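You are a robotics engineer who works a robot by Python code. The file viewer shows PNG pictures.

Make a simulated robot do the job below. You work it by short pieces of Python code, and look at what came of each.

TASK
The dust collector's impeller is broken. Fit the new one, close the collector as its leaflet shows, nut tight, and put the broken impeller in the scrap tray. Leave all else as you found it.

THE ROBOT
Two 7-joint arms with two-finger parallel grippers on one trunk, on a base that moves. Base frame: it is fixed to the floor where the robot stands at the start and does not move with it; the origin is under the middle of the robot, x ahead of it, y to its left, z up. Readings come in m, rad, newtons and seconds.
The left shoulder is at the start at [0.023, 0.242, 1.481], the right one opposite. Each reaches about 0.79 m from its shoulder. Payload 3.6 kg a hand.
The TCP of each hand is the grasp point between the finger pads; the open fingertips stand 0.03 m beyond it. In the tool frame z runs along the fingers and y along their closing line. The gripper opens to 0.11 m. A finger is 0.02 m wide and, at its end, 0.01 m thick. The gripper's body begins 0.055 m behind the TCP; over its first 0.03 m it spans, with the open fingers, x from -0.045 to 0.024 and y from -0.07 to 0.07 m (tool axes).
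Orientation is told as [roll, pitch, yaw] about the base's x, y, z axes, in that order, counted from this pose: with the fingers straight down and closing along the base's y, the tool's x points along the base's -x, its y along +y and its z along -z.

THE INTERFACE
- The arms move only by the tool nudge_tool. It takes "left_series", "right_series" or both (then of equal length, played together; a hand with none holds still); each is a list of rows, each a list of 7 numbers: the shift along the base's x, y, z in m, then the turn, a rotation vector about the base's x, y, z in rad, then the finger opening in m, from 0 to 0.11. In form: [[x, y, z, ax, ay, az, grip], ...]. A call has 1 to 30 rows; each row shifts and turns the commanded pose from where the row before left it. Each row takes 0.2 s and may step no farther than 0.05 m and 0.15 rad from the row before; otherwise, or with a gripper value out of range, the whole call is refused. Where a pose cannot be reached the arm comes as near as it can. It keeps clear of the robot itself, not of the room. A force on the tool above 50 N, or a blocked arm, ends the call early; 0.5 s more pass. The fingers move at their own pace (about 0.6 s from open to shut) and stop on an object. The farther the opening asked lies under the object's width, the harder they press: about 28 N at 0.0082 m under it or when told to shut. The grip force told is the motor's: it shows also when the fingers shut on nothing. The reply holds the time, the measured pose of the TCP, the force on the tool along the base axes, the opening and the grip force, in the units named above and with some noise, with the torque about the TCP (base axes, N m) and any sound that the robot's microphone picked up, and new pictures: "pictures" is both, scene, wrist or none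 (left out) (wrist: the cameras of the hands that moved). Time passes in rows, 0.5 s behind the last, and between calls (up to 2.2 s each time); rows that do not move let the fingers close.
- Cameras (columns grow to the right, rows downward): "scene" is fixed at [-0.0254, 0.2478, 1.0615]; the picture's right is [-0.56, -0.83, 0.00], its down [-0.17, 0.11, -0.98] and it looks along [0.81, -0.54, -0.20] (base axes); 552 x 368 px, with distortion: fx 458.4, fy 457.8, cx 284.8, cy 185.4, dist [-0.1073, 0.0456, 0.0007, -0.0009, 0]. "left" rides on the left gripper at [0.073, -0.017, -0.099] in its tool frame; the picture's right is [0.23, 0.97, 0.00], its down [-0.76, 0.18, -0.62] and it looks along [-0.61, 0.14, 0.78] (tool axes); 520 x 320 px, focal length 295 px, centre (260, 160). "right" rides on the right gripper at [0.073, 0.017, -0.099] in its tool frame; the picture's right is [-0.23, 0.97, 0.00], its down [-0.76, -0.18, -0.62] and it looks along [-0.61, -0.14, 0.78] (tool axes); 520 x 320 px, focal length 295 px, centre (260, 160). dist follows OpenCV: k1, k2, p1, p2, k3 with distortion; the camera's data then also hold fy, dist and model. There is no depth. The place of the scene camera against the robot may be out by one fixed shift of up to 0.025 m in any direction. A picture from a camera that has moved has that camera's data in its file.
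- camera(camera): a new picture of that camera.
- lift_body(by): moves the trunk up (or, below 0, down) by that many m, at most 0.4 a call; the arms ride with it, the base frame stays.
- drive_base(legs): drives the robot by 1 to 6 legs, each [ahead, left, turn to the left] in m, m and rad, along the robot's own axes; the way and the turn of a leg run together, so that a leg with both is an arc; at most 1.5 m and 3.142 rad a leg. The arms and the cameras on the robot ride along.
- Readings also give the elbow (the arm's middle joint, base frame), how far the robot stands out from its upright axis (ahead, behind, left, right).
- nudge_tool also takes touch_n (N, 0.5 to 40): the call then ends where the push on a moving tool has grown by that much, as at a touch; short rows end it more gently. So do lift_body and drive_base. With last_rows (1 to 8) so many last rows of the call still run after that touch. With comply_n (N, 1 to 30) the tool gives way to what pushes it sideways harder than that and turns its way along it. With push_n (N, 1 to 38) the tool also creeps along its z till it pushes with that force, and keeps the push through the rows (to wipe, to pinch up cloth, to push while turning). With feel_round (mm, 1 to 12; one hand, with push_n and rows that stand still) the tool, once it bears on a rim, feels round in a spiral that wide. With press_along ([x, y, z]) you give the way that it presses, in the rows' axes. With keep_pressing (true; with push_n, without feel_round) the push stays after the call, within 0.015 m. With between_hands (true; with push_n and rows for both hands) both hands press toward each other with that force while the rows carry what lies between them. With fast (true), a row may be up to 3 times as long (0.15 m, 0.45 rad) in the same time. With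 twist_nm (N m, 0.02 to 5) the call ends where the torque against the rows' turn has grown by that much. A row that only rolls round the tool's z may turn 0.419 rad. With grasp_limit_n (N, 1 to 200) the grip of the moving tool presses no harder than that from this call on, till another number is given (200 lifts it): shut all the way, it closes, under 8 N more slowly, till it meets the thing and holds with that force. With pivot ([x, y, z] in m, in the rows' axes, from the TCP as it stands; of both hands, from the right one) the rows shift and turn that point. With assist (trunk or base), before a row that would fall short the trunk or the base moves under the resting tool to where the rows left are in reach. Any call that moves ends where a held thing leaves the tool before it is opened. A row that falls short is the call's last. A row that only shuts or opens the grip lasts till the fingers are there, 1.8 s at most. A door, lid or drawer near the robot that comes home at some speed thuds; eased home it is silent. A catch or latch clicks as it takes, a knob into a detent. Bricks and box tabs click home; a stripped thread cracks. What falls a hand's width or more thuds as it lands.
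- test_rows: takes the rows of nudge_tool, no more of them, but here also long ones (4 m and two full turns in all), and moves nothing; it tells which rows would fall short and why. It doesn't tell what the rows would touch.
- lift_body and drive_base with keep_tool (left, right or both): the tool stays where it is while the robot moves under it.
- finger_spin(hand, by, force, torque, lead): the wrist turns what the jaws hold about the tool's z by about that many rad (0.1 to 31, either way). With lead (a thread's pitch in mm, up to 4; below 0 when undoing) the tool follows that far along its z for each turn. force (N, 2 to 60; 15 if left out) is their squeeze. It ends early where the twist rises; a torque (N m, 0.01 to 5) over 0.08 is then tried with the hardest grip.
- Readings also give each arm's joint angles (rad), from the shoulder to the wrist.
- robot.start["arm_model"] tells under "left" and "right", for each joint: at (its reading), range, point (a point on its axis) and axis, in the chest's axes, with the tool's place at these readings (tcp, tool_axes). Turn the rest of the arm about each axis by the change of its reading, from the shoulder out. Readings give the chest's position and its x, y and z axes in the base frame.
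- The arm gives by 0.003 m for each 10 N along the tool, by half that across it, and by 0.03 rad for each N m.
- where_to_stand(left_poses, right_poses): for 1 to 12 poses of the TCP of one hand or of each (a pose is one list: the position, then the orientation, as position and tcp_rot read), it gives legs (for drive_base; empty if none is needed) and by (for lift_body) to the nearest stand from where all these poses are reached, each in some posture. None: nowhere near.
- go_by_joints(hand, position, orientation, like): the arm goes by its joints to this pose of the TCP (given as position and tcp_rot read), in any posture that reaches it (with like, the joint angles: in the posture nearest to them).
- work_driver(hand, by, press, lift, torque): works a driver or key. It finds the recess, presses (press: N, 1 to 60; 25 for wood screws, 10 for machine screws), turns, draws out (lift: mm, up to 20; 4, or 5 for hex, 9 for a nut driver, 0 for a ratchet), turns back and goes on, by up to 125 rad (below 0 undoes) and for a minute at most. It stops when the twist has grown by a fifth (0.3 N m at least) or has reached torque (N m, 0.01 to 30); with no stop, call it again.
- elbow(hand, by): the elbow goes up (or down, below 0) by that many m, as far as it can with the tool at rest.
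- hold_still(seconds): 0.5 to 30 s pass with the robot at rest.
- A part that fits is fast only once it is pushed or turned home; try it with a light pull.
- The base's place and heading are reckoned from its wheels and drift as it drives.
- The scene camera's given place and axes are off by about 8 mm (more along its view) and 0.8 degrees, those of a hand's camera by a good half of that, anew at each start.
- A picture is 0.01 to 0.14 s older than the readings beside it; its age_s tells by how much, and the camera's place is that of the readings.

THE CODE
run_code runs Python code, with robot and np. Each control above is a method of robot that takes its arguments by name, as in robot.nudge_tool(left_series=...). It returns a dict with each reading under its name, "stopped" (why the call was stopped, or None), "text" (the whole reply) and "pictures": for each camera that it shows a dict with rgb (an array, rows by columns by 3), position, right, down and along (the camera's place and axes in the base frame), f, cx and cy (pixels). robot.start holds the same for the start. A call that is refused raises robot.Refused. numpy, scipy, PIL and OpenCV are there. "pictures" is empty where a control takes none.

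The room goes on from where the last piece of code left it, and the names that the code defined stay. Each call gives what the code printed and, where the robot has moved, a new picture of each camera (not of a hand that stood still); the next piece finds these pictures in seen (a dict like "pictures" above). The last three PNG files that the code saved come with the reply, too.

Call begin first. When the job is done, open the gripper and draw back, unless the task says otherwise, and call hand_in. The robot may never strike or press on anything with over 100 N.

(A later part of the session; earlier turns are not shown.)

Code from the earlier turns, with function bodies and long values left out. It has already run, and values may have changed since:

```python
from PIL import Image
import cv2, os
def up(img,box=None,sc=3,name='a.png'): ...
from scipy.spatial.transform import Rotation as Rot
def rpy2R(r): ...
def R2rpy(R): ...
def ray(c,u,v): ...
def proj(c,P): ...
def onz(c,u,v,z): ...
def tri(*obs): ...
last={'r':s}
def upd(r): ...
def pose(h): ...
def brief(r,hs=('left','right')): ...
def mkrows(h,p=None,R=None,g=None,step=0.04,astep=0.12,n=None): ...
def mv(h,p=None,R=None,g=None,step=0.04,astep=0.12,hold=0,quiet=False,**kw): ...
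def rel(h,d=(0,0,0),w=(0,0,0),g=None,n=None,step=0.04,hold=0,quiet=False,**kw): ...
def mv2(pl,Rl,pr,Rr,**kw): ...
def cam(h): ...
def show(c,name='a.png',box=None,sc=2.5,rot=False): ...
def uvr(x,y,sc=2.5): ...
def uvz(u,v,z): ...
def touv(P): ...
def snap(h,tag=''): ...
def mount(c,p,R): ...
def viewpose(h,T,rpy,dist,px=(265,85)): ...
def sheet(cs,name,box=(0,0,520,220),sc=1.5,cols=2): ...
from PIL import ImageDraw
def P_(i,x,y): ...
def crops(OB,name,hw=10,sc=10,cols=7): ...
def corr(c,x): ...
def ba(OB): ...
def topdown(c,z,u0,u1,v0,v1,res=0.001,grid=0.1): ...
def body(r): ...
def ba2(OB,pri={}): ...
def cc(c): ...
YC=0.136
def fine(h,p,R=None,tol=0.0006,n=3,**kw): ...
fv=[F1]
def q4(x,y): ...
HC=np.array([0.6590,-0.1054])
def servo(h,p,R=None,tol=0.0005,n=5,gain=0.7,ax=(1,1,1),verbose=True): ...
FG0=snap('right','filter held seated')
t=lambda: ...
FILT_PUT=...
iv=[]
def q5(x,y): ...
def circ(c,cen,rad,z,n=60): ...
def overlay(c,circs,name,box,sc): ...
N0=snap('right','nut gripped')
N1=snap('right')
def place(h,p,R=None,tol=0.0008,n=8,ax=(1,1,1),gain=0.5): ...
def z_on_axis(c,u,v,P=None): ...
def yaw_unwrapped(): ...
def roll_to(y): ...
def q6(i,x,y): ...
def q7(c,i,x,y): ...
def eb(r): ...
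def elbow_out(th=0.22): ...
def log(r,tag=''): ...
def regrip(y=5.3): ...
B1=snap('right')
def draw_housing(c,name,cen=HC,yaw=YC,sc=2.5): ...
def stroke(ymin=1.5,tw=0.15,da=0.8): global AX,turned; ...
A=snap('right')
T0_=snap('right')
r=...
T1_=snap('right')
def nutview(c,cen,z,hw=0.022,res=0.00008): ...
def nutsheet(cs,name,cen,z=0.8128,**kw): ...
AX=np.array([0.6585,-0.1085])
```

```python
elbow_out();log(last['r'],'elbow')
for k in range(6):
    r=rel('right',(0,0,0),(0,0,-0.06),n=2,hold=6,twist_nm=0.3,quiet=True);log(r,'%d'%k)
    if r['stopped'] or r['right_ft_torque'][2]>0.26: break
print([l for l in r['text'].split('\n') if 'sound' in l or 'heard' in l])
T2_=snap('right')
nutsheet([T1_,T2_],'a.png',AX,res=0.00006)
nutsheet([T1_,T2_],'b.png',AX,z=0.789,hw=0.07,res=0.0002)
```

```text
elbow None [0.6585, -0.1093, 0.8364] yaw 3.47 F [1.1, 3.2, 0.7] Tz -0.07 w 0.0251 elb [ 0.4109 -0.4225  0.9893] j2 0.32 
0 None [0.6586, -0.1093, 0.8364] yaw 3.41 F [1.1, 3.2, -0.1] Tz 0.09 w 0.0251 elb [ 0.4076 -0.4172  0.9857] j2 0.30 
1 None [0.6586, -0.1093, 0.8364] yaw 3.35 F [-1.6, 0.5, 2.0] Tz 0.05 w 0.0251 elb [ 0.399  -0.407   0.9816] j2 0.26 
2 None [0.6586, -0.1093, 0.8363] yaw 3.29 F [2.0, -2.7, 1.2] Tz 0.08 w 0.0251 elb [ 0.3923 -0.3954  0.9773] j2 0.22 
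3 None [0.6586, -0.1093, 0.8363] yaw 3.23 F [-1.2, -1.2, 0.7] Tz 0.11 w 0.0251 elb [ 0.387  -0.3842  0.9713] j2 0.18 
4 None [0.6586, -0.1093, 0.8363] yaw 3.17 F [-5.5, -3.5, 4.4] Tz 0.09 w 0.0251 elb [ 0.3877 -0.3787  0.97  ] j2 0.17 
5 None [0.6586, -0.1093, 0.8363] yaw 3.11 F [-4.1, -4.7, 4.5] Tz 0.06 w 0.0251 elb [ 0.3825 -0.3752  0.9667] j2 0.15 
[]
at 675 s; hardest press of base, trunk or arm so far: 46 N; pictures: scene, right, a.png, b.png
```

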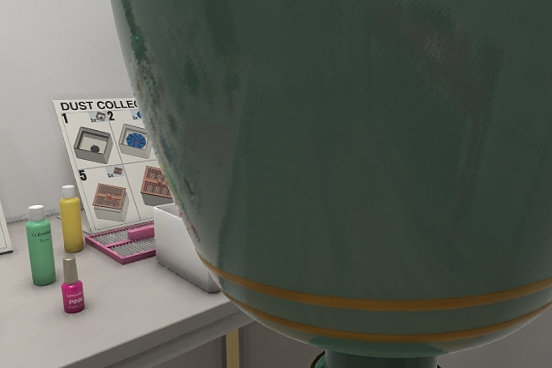

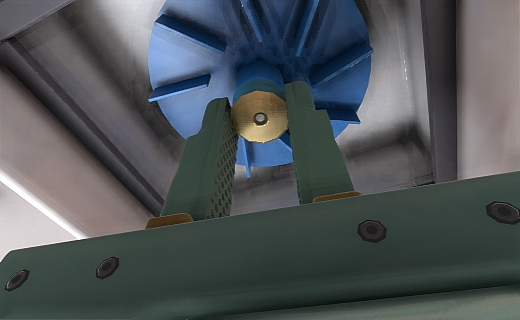

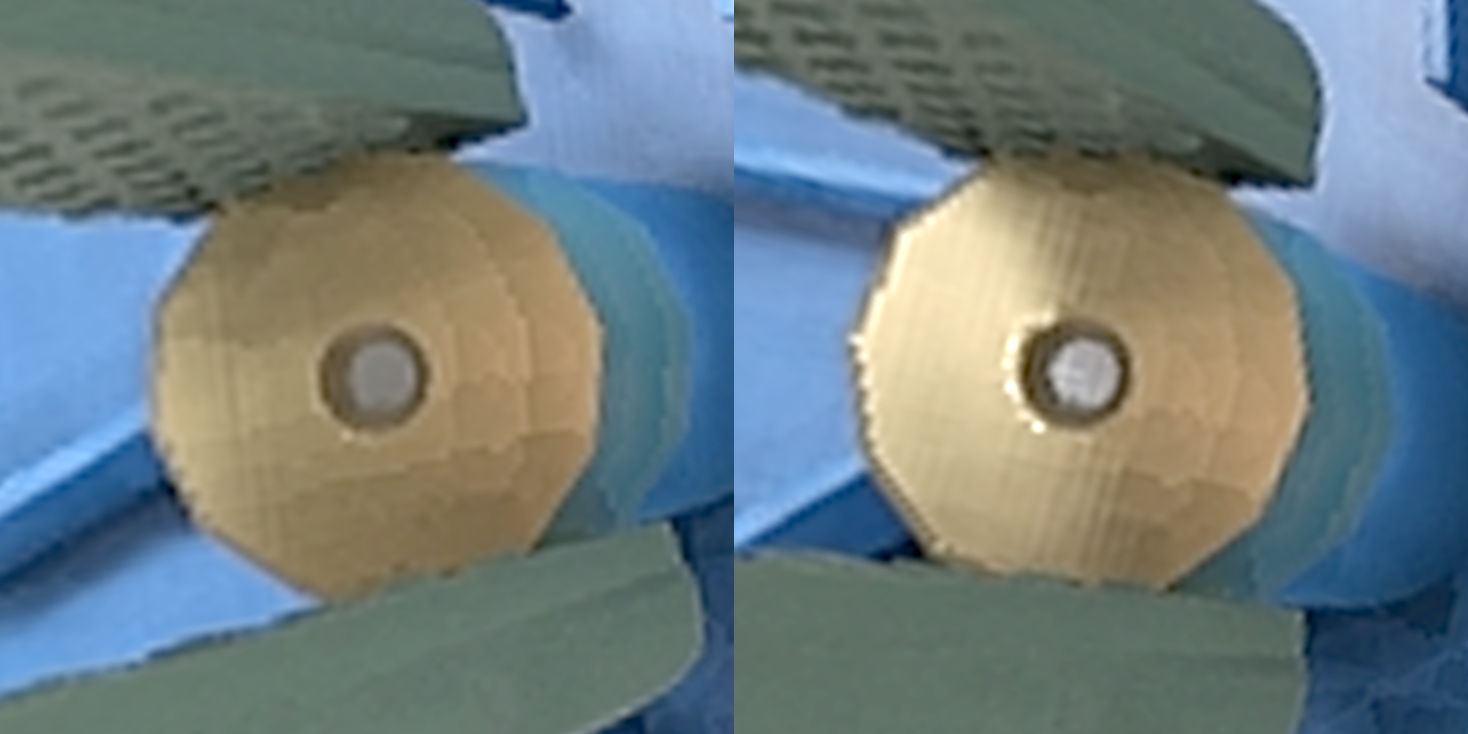

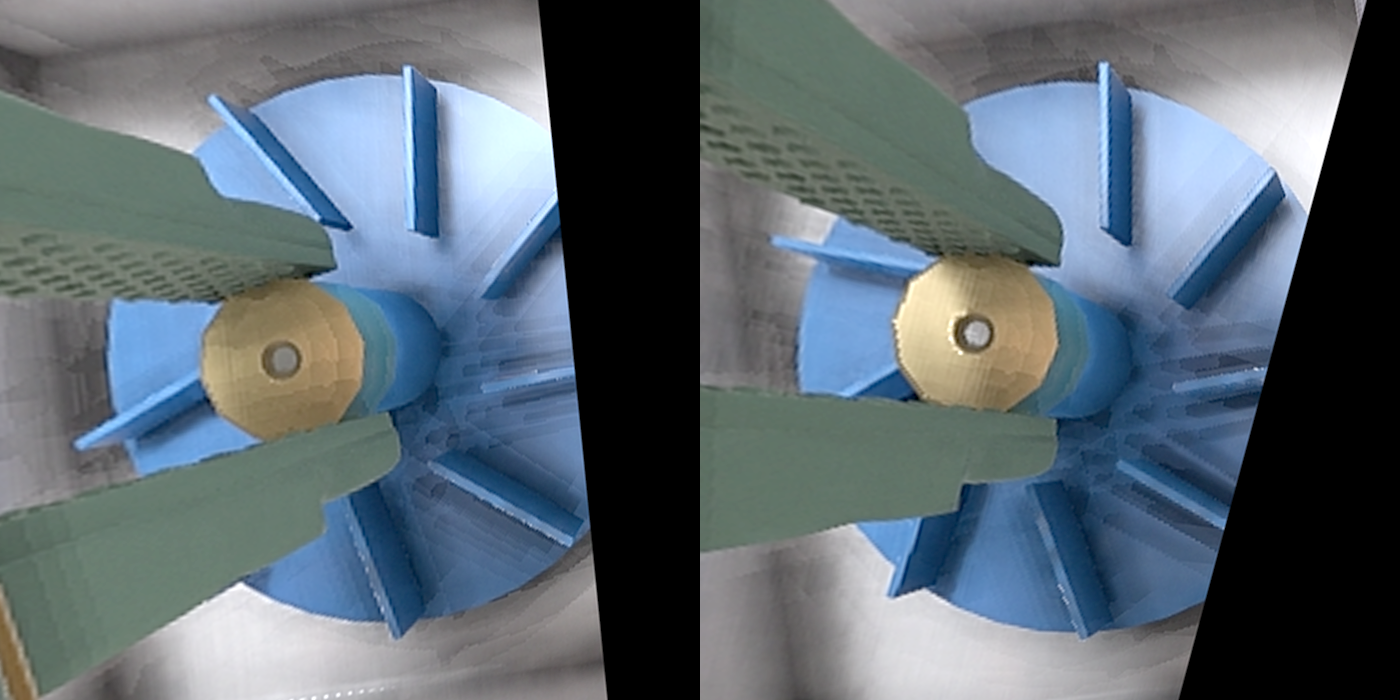

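```python
ims=[nutview(c,cen,0.8128,hw=0.0075,res=0.00003) for c,cen in [(N0,(0.659,-0.1049)),(iv[1],(0.659,-0.105)),(T2_,AX),(B1,(0.6597,-0.1066))]]
o=Image.new('RGB',(1500,1000))
for k,i in enumerate(ims): o.paste(i,(k%3*500,k//3*500))
o.save('a.png')
sheet([N0,N1,T2_],'b.png',(220,70,300,150),6,3)
```

```text
at 675 s; hardest press of base, trunk or arm so far: 46 N; pictures: a.png, b.png
```

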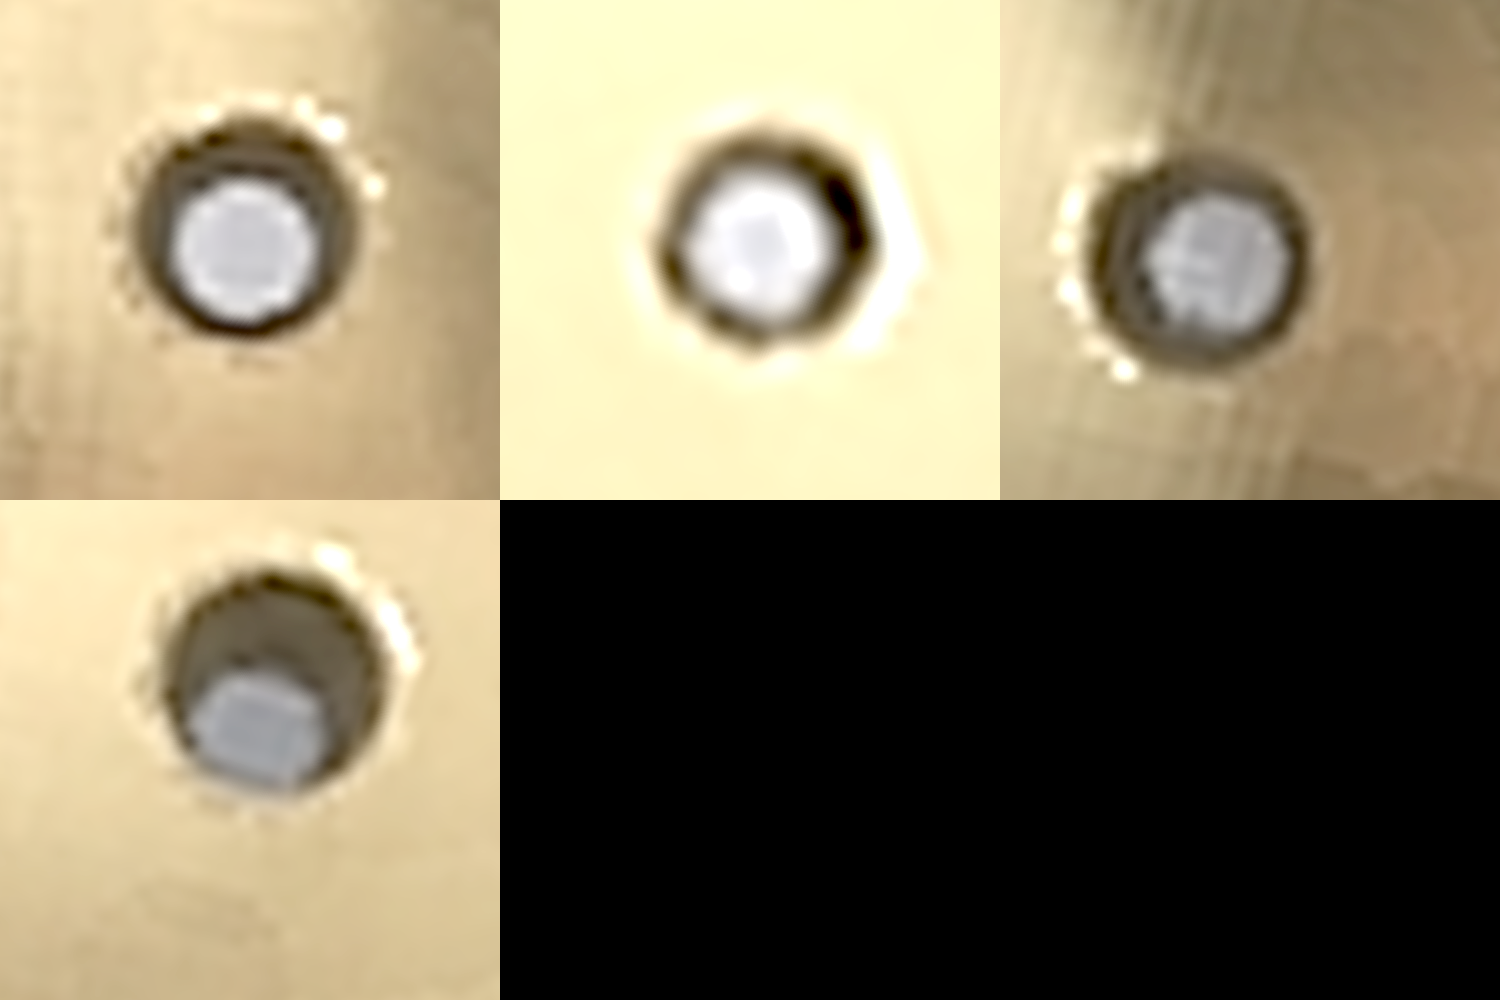

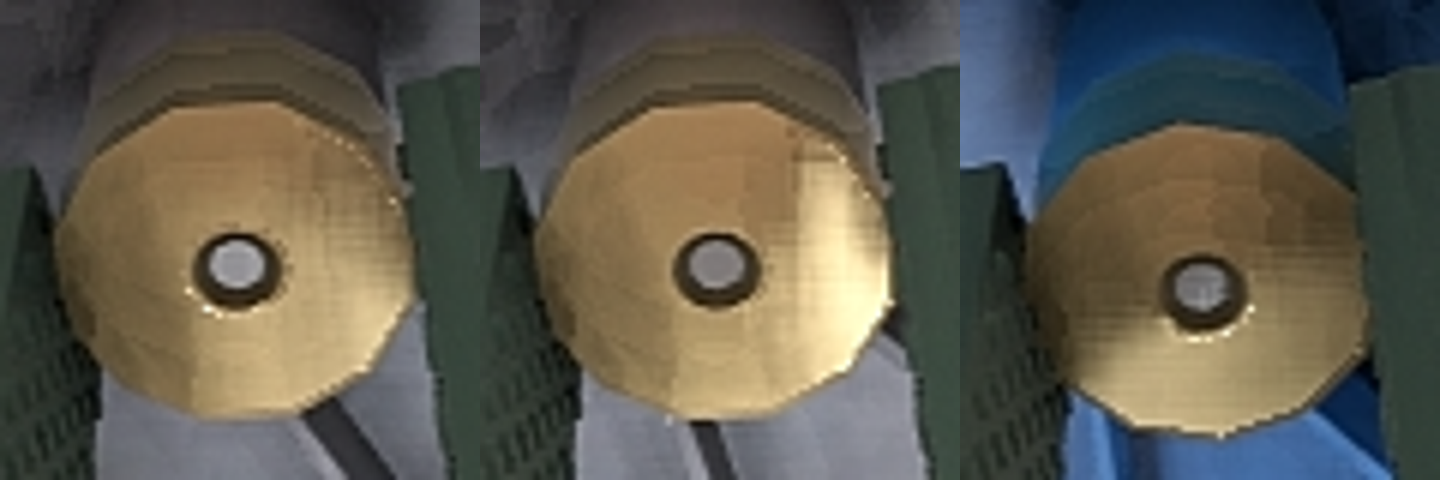

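```python
elbow_out();log(last['r'],'elbow')
F=np.array(last['r']['right_force'])
r=rel('right',np.clip(F*np.array([0.00012,0.00012,0.0002]),-0.001,0.001),hold=2,quiet=True);log(r)
r=rel('right',(0,0,0),(0,0,-0.6),n=12,hold=0,twist_nm=0.25,quiet=True);log(r);print(r['text'])
T3_=snap('right')
nutsheet([T2_,T3_],'a.png',AX,res=0.00006)
nutsheet([T2_,T3_],'b.png',AX,z=0.789,hw=0.07,res=0.0002)
```

```text
elbow None [0.6586, -0.1092, 0.8363] yaw 3.10 F [-1.7, -3.2, 3.7] Tz -0.07 w 0.0251 elb [ 0.4174 -0.4269  0.9907] j2 0.33 
 None [0.6586, -0.1093, 0.8363] yaw 3.11 F [0.2, -0.9, 0.4] Tz -0.04 w 0.0251 elb [ 0.4142 -0.4235  0.9916] j2 0.32 
 stopped in row 3 (right hand): the torque grew by the amount asked; the commanded pose is now the measured one [0.6587, -0.1093, 0.8363] yaw 3.07 F [-1.4, -0.1, 1.0] Tz -0.17 w 0.0251 elb [ 0.4081 -0.419   0.9881] j2 0.30 
t: 677.4
left_position: [0.7131, 0.3444, 0.9597]
left_tcp_rot: [0.002, 0.0, 0.187]
left_force: [-0.2, 0.1, 0.0]
left_ft_torque: [0.03, 0.01, 0.01]
left_grip_width: 0.0448
left_finger_force: 0.1
left_joint angles: [1.038, 0.724, -0.956, 1.424, 1.785, -2.046, 1.22]
left_elbow: [0.4301, 0.4192, 1.1375]
right_position: [0.6587, -0.1093, 0.8363]
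right_tcp_rot: [-0.001, -0.008, 3.067]
right_force: [-1.4, -0.1, 1.0]
right_ft_torque: [-0.03, 0.02, -0.17]
right_grip_width: 0.0251
right_finger_force: 27.6
right_joint angles: [0.414, 0.302, -0.71, 1.752, 2.787, 2.257, 0.206]
right_elbow: [0.4799, -0.3344, 0.9881]
right joints allow a turn about the tool's z of: [2.094, -3.142]
trunk travel left (down, up): [-0.382, 0.381]
robot x, y, heading: [0.2532, -0.0556, 0.189]
stands out: [0.58, 0.32, 0.508, 0.388]
chest position: [0.2836, -0.0493, 1.2692]
chest axes: [[0.9785, 0.1885, -0.0841], [-0.1892, 0.9819, -0.0001], [0.0826, 0.016, 0.9965]]
hardest press of base, trunk or arm so far: 46 N
stops so far: 3, the hardest at 70 N
stopped in row 3 (right hand): the torque grew by the amount asked; the commanded pose is now the measured one
at 677 s; hardest press of base, trunk or arm so far: 46 N; pictures: scene, a.png, b.png
```

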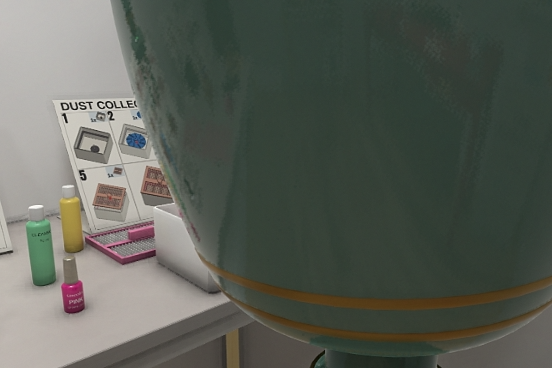

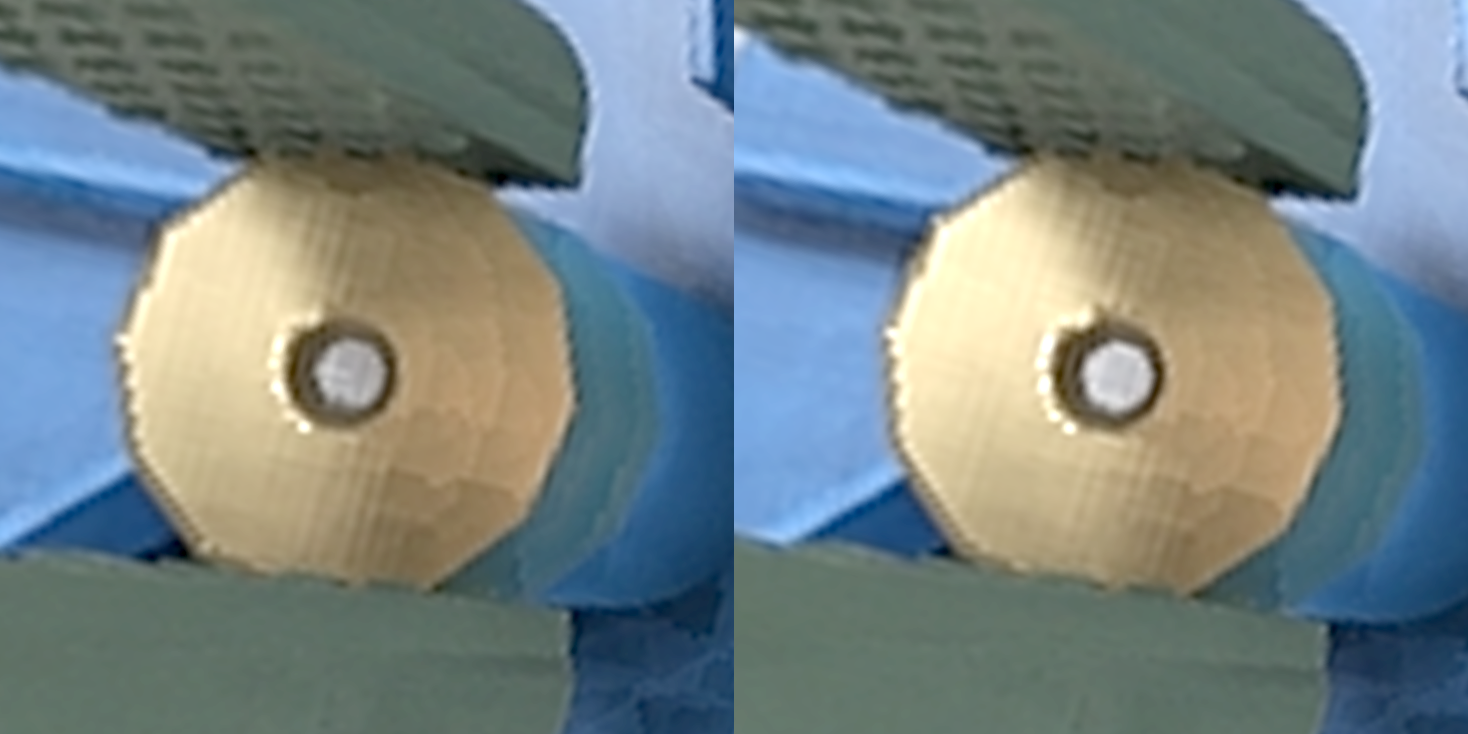

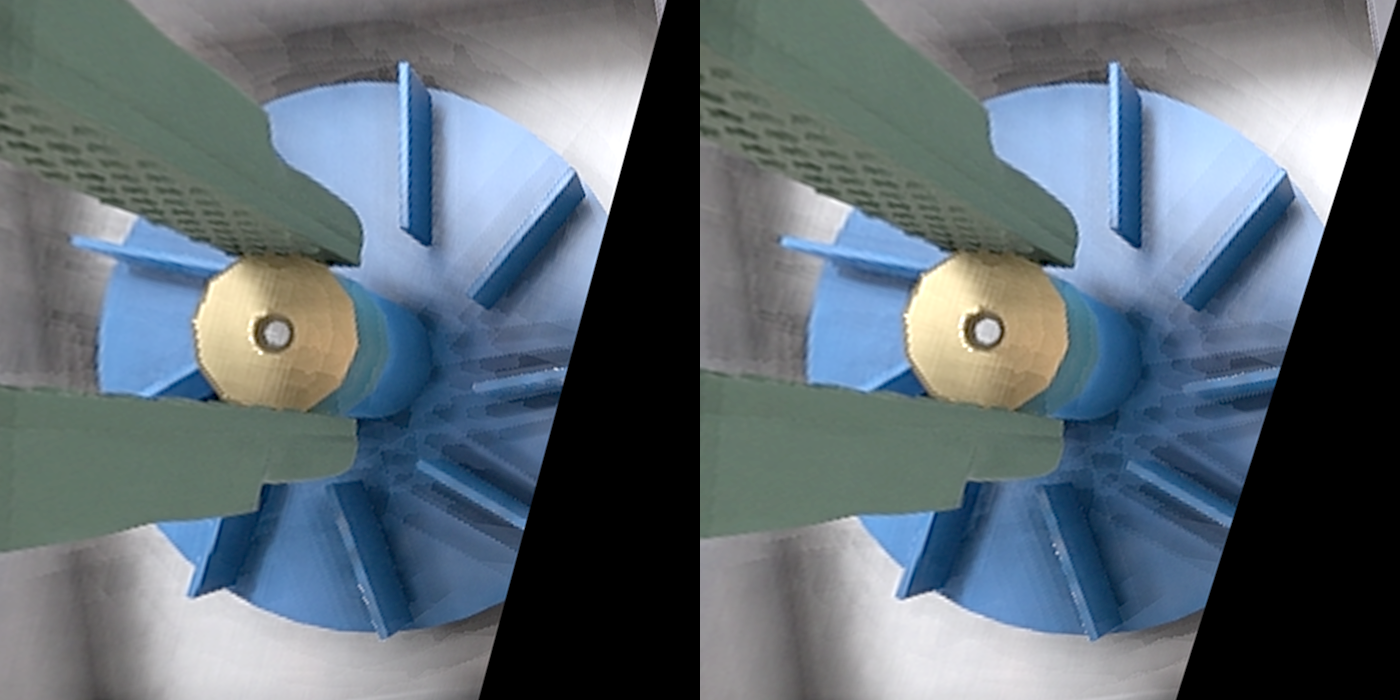

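```python
def relax():
    for i in range(4):
        r=upd(robot.hold_still(seconds=0.6));T=r['right_ft_torque'][2];F=np.array(r['right_force'])
        if abs(T)<0.05 and np.linalg.norm(F)<3: break
        rel('right',np.clip(F*np.array([0.0001,0.0001,0.0002]),-0.001,0.001),(0,0,T*0.04),hold=2,quiet=True)
    log(r,'relaxed');return T
T=relax();y0=pose('right')[1]
r=rel('right',(0,0,0),(0,0,-0.5),n=20,twist_nm=float(0.30-T),quiet=True);log(r);print(r['right_tcp_rot'])
print([l for l in r['text'].split('\n') if not l.startswith(('left_','right_','chest','stands','trunk','robot'))])
T4_=snap('right')
nutsheet([T3_,T4_],'a.png',AX,res=0.00006)
nutsheet([T3_,T4_],'b.png',AX,z=0.789,hw=0.07,res=0.0002)
```

```text
relaxed None [0.6587, -0.1094, 0.8363] yaw 3.07 F [1.7, 1.8, 0.5] Tz -0.02 w 0.0251 elb [ 0.4032 -0.4176  0.9864] j2 0.29 
 stopped in row 9 (right hand): the torque grew by the amount asked; the commanded pose is now the measured one [0.6585, -0.1096, 0.8363] yaw 2.90 F [0.3, -0.4, 0.2] Tz -0.23 w 0.0251 elb [ 0.3848 -0.3776  0.9716] j2 0.16 
[-0.001, -0.006, 2.901]
['t: 683.4', "right joints allow a turn about the tool's z of: [1.047, -3.316]", 'hardest press of base, trunk or arm so far: 46 N', 'stops so far: 3, the hardest at 70 N', 'stopped in row 9 (right hand): the torque grew by the amount asked; the commanded pose is now the measured one']
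at 683 s; hardest press of base, trunk or arm so far: 46 N; pictures: scene, right, a.png, b.png
```

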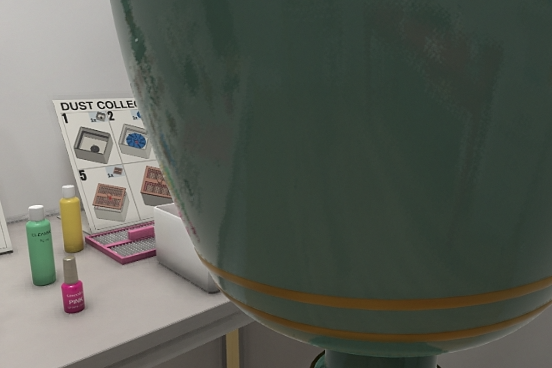

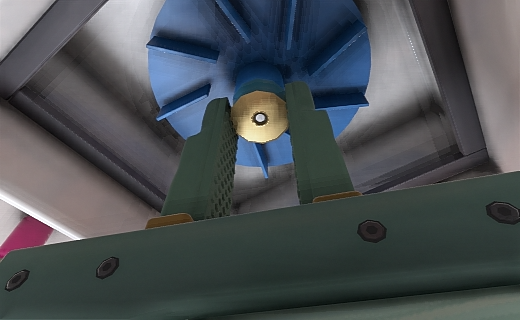

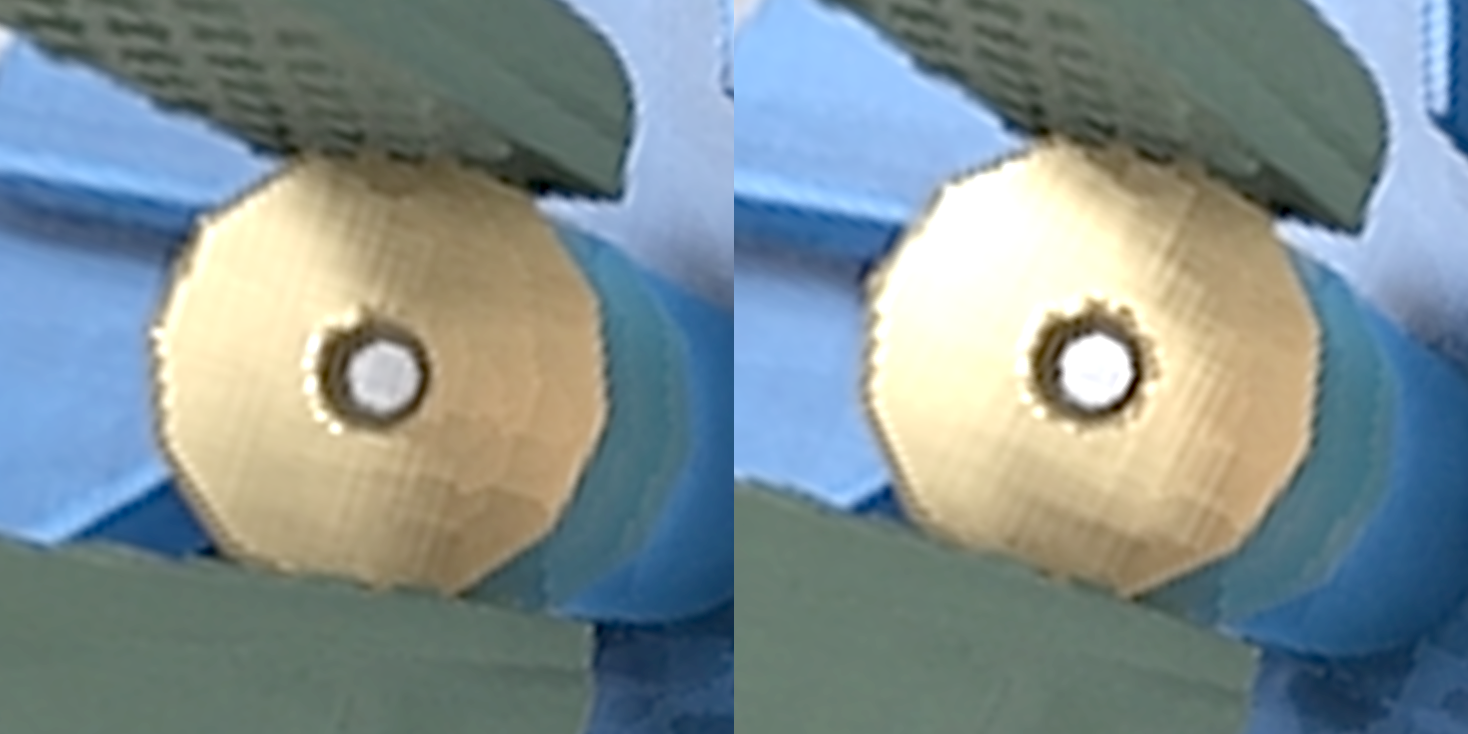

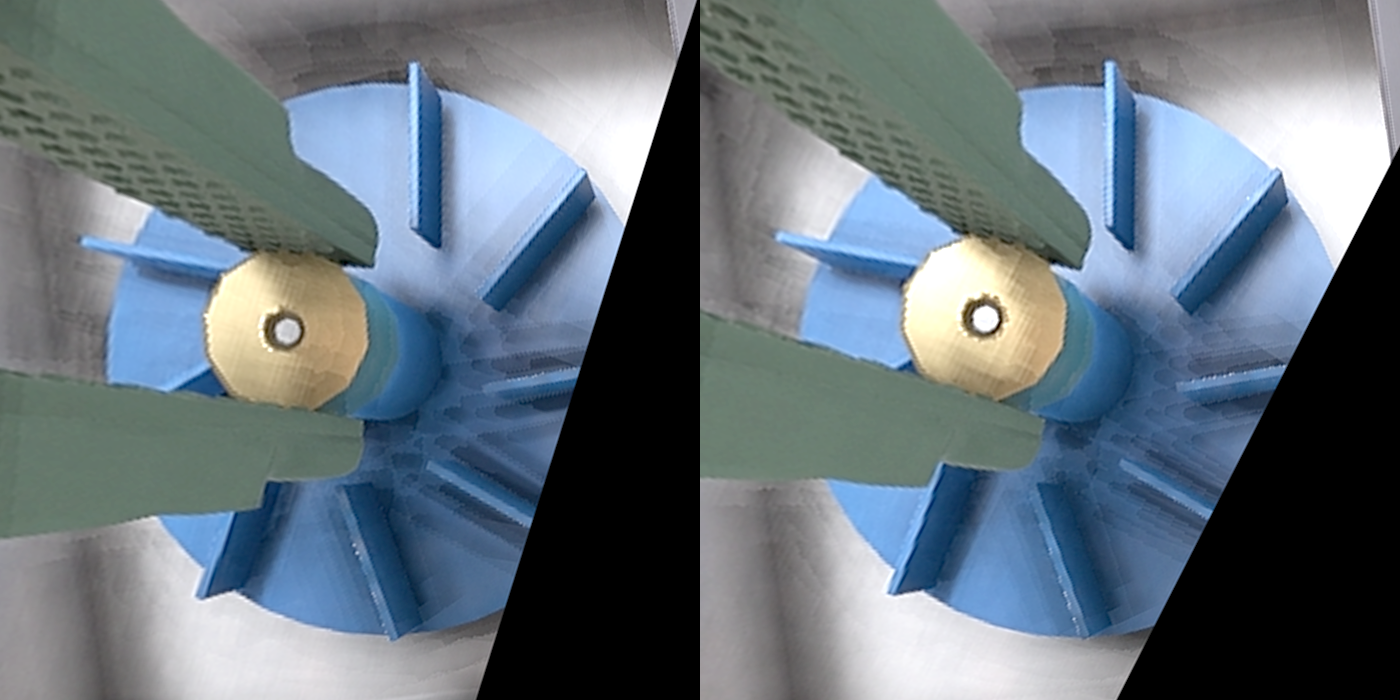

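```python
relax()
r=rel('right',g=0.04,hold=2)
elbow_out()
r=rel('right',[0,0,0.09],step=0.02,hold=1)
C=np.array([AX[0],AX[1],0.83]);hv=[]
for yaw,dist in [(2.8,0.33),(np.pi/2,0.33)]:
    rpy=[0,0,YC+yaw];p=viewpose('right',C,rpy,dist,(262,90))
    r=mv('right',p,rpy,g=0.11,hold=3);body(r);hv.append(snap('right'))
def hsheet(c,name,cen,yaw):
    cc_=cc(c);hw=0.1;res=0.00025;xs=np.arange(-hw,hw,res)+res/2;X,Y=np.meshgrid(xs,-xs)
    Rz=Rot.from_euler('z',yaw).as_matrix()
    P=np.stack([X,Y,0*X],-1)@Rz.T+[cen[0],cen[1],0.8545]-cc_['position'];d=P@cc_['along']
    mx=(cc_['f']*(P@cc_['right'])/d+cc_['cx']-0.5).astype(np.float32);my=(cc_['f']*(P@cc_['down'])/d+cc_['cy']-0.5).astype(np.float32)
    im=Image.fromarray(cv2.remap(c['rgb'],mx,my,cv2.INTER_CUBIC));dr=ImageDraw.Draw(im)
    for h_,col in [(0.085,'red'),(0.080,'lime')]:
        a=(hw-h_)/res;b=(hw+h_)/res;dr.rectangle([a,a,b,b],outline=col)
    im.save(name)
hsheet(hv[0],'a.png',AX,YC);hsheet(hv[1],'b.png',AX,YC);hsheet(fv[2],'c.png',HC,YC)
```

```text
relaxed None [0.6585, -0.1097, 0.8363] yaw 2.90 F [-0.8, -0.5, -0.3] Tz 0.04 w 0.0252 elb [ 0.3848 -0.3776  0.9716] j2 0.16 
t 686.3 stopped None
  right [0.6589, -0.1095, 0.8369] [0.0, -0.005, 2.905] F [-0.2, 0.0, -0.6] T [0.0, 0.0, 0.03] w 0.0399 0.1
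  > right joints allow a turn about the tool's z of: [1.047, -3.316]
  > hardest press of base, trunk or arm so far: 46 N
  > stops so far: 3, the hardest at 70 N
t 688.6 stopped None
  right [0.6583, -0.1106, 0.9268] [0.0, -0.005, 2.905] F [1.2, -0.1, 0.0] T [-0.01, -0.02, 0.02] w 0.0399 0.2
  > right joints allow a turn about the tool's z of: [2.967, -3.316]
  > hardest press of base, trunk or arm so far: 46 N
  > stops so far: 3, the hardest at 70 N
t 690.5 stopped None
  right [0.7177, -0.1334, 1.0251] [-0.001, -0.003, 2.935] F [-0.1, -0.1, 0.3] T [-0.03, -0.01, -0.03] w 0.1099 0.0
  > right joints allow a turn about the tool's z of: [2.793, -2.967]
  > hardest press of base, trunk or arm so far: 46 N
  > stops so far: 3, the hardest at 70 N
  chest [0.2841, -0.0494, 1.2676] out [0.58, 0.32, 0.508, 0.444] elbL [0.5015 0.3304 1.1375] elbR [ 0.515  -0.4725  1.094 ] base [0.2532, -0.0556, 0.189]
t 691.8 stopped None
  right [0.7154, -0.135, 1.0241] [-0.004, 0.007, 2.881] F [0.1, -0.4, 0.5] T [0.01, -0.02, 0.03] w 0.1099 0.1
  > right hand out of reach, approached as far as the arm can: row 1 (row 1: joint 5, 6 at its end (1 is at the shoulder); short by 0.005 m and 0.052 rad)
  > right joints allow a turn about the tool's z of: [2.793, -3.142]
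  > hardest press of base, trunk or arm so far: 46 N
  > stops so far: 3, the hardest at 70 N
  chest [0.2841, -0.0494, 1.2676] out [0.58, 0.32, 0.508, 0.445] elbL [0.5015 0.3304 1.1375] elbR [ 0.5106 -0.4744  1.0894] base [0.2532, -0.0556, 0.189]
at 692 s; hardest press of base, trunk or arm so far: 46 N; pictures: scene, right, a.png, b.png, c.png
```

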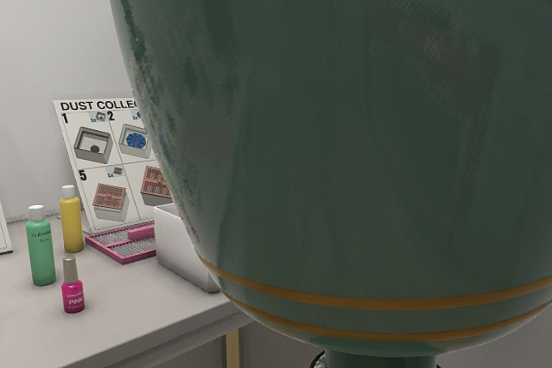

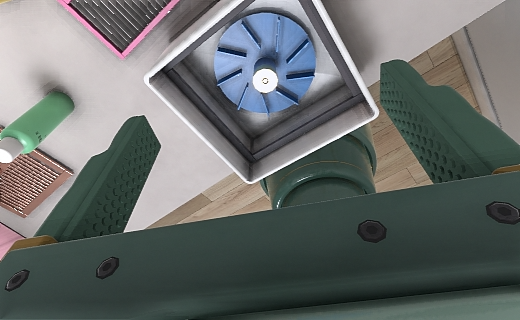

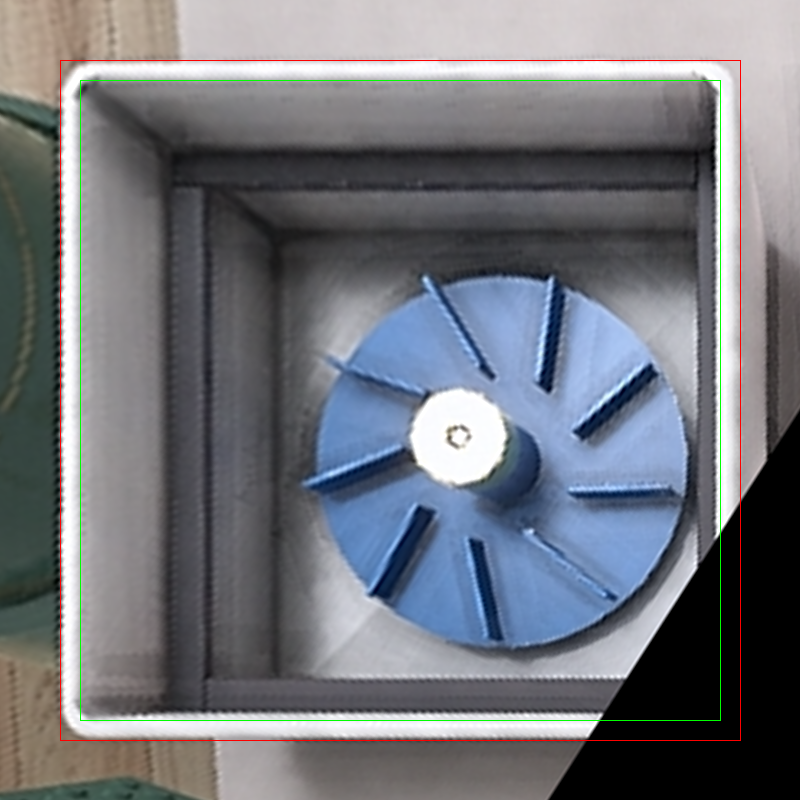

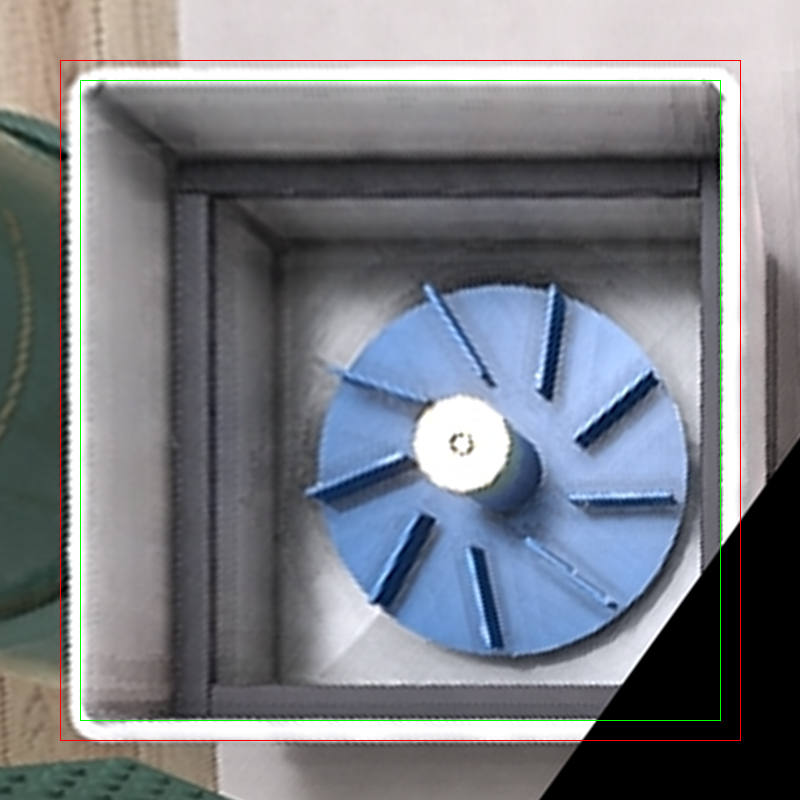

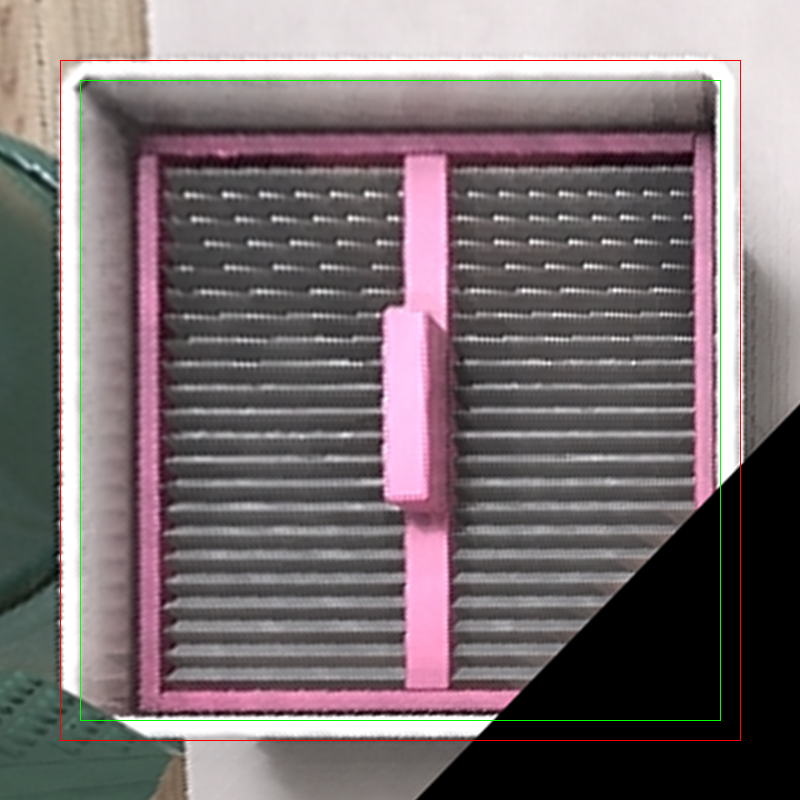

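```python
def brief(r,hs=('left','right')):
    print('t',r['t'],'stopped',r['stopped'])
    for h in hs:
        print(' ',h,r[h+'_position'],r[h+'_tcp_rot'],'F',r[h+'_force'],'T',r[h+'_ft_torque'],'w',r[h+'_grip_width'],r[h+'_finger_force'])
    for l in r['text'].split('\n'):
        k=l.split(':')[0]
        if not (k.startswith(('left_','right_','trunk travel','robot x','stands out','chest','hardest','stops so','left joints','right joints')) or k=='t'): print('  >',l)
r=mv('right',[0.74,-0.12,0.95],[0,0,2.9],g=0.035,step=0.03,hold=1);body(r)
r=mv('right',[0.79,-0.08,0.93],[0,0,1.759],step=0.03,hold=1);body(r)
r=upd(robot.lift_body(by=-0.08,keep_tool='both'));brief(r);body(r)
fp=FILT_PUT[0]
r=mv('right',[fp[0],fp[1],0.90],[0,0,1.759],step=0.02,hold=1);body(r)
r=mv('right',[fp[0],fp[1],0.835],[0,0,1.759],step=0.015,hold=3);body(r)
A=snap('right');show(A,'a.png',(60,0,460,220),3.5)
```

```text
t 693.1 stopped None
  right [0.7392, -0.1181, 0.9508] [-0.003, -0.004, 2.897] F [0.1, 0.5, 0.3] T [-0.04, 0.01, 0.0] w 0.0355 0.1
  chest [0.2839, -0.0495, 1.2676] out [0.58, 0.32, 0.508, 0.4] elbL [0.5015 0.3304 1.1375] elbR [ 0.4938 -0.4291  1.0432] base [0.2532, -0.0556, 0.189]
t 695.5 stopped None
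  right [0.7913, -0.0806, 0.9313] [0.008, 0.001, 1.755] F [-0.7, -0.1, -0.6] T [0.03, 0.02, 0.01] w 0.0355 0.0
  chest [0.2841, -0.0494, 1.2676] out [0.583, 0.32, 0.508, 0.299] elbL [0.5015 0.3304 1.1375] elbR [ 0.504  -0.3208  1.0364] base [0.2532, -0.0556, 0.189]
t 697.5 stopped None
  left [0.7135, 0.3445, 0.9599] [0.002, 0.0, 0.187] F [-0.9, -0.5, 0.3] T [0.0, 0.0, -0.01] w 0.0448 0.0
  right [0.7906, -0.0796, 0.9316] [0.006, 0.005, 1.758] F [-0.7, -0.3, 0.0] T [0.0, -0.01, -0.03] w 0.0355 0.2
  chest [0.3057, -0.0453, 1.1901] out [0.58, 0.32, 0.533, 0.371] elbL [0.5211 0.3505 1.0969] elbR [ 0.5603 -0.3995  1.0055] base [0.2531, -0.0556, 0.189]
t 698.8 stopped None
  right [0.8381, -0.0231, 0.8993] [-0.001, -0.003, 1.76] F [0.0, 0.4, -0.5] T [0.02, 0.01, 0.01] w 0.0355 0.0
  chest [0.3057, -0.0436, 1.1898] out [0.636, 0.32, 0.533, 0.301] elbL [0.5192 0.356  1.0961] elbR [ 0.5718 -0.3104  1.0147] base [0.2532, -0.0556, 0.189]
t 700.4 stopped None
  right [0.8371, -0.027, 0.8355] [-0.003, -0.003, 1.76] F [0.6, 0.4, -0.4] T [-0.05, 0.01, 0.02] w 0.0355 0.0
  chest [0.3059, -0.0432, 1.1895] out [0.634, 0.32, 0.533, 0.302] elbL [0.5192 0.356  1.0961] elbR [ 0.5476 -0.286   0.9892] base [0.2532, -0.0556, 0.189]
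at 700 s; hardest press of base, trunk or arm so far: 46 N; pictures: scene, right, a.png
```

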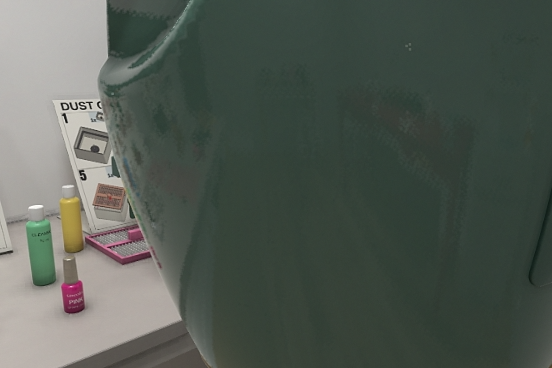

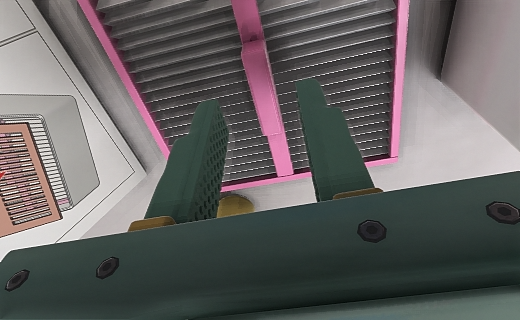

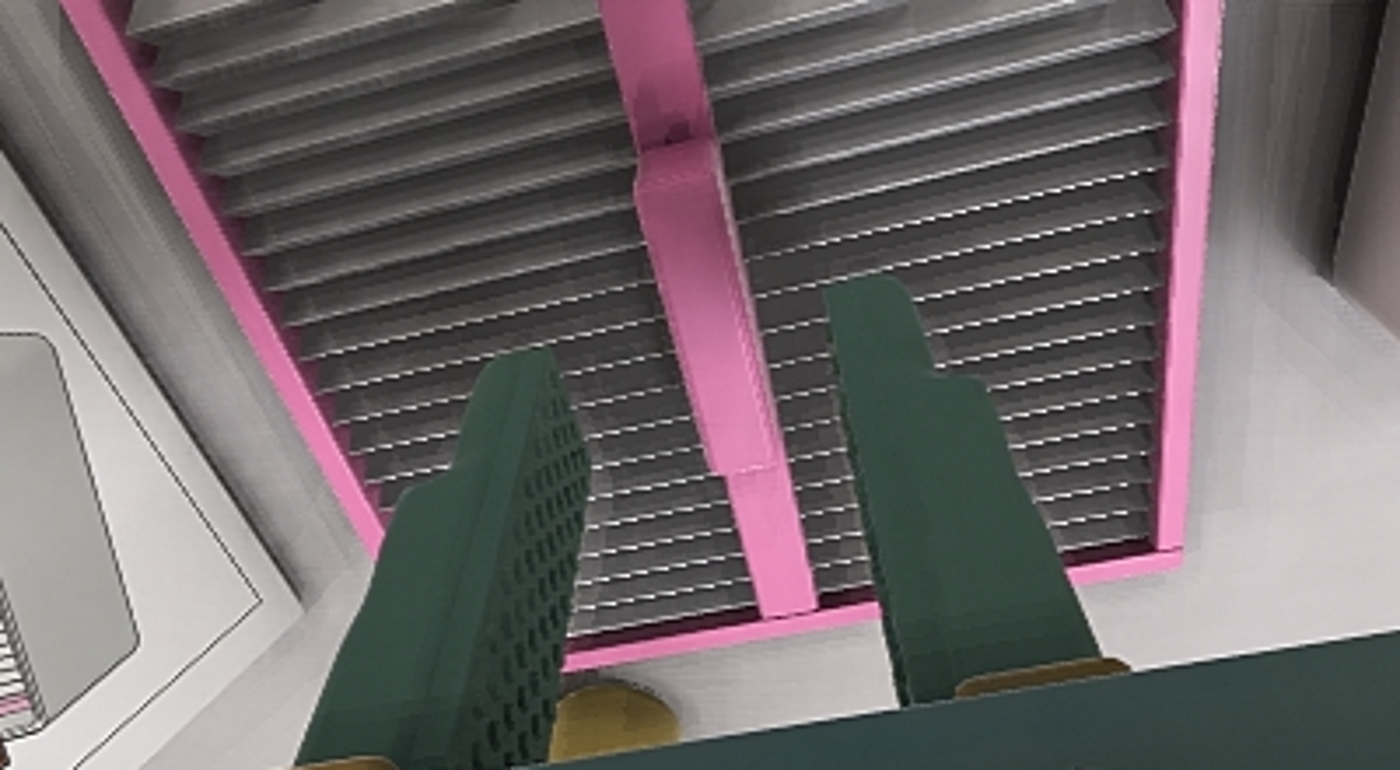

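```python
print(last['r']['right_joint angles'])
r=upd(robot.elbow(hand='right',by=0.02));brief(r,('right',));print(eb(r))
tabc=(onz(cc(A),60+675/3.5,183/3.5,0.787)+onz(cc(A),60+745/3.5,470/3.5,0.787))/2;print('tab',tabc,fp)
r=mv('right',[fp[0]-0.0005,fp[1],0.8055],[0,0,1.759],step=0.005,hold=2,touch_n=3);print(eb(r))
place('right',[fp[0]-0.0005,fp[1],0.805],[0,0,1.759],ax=(1,1,0.5),n=5)
r=rel('right',g=0.0,hold=3,grasp_limit_n=25)
FG1=snap('right');FILT_GRASP2=pose('right')
r=rel('right',[0,0,0.06],n=8,hold=1,touch_n=5);print(eb(r))
if not r['stopped']: r=rel('right',[0,0,0.065],n=4,hold=2);print(eb(r))
FG2=snap('right');sheet([FG0,FG2],'a.png',(0,0,520,220),1.5)
```

```text
[0.934, -0.15, -0.344, 1.009, 2.477, 2.25, 1.145]
t 701.1 stopped None
  right [0.8375, -0.0273, 0.8358] [-0.003, 0.002, 1.76] F [0.7, 0.1, 0.2] T [0.0, 0.01, -0.01] w 0.0355 0.1
elb [ 0.5566 -0.3091  0.9948] j2 -0.06
tab [ 0.8355 -0.0239  0.787 ] [ 0.8379 -0.024   0.8027]
t 703.1 stopped None
  right [0.8378, -0.0208, 0.8045] [0.003, -0.004, 1.757] F [0.5, 0.0, -0.8] T [0.01, 0.0, 0.01] w 0.0355 0.1
elb [ 0.5482 -0.2815  0.9896] j2 -0.17
   placed 4 [0.8381, -0.0242, 0.8042] [-0.003, 0.003, 1.757] [1.3, 0.0, -0.1]
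t 709.3 stopped None
  right [0.8377, -0.0226, 0.8037] [-0.002, 0.003, 1.757] F [0.2, -0.8, 0.4] T [-0.05, 0.15, 0.02] w 0.0113 23.0
t 712.1 stopped None
  right [0.8382, -0.0237, 0.8656] [-0.002, 0.003, 1.759] F [-0.2, 0.2, -1.3] T [-0.04, 0.02, 0.01] w 0.0113 23.4
elb [ 0.5592 -0.2961  1.0016] j2 -0.11
t 713.4 stopped None
  right [0.8377, -0.0232, 0.9299] [-0.002, 0.003, 1.757] F [0.3, 0.0, -0.9] T [0.0, 0.0, 0.0] w 0.0113 22.8
elb [ 0.5817 -0.3144  1.0248] j2 -0.03
at 713 s; hardest press of base, trunk or arm so far: 46 N; pictures: scene, right, a.png
```

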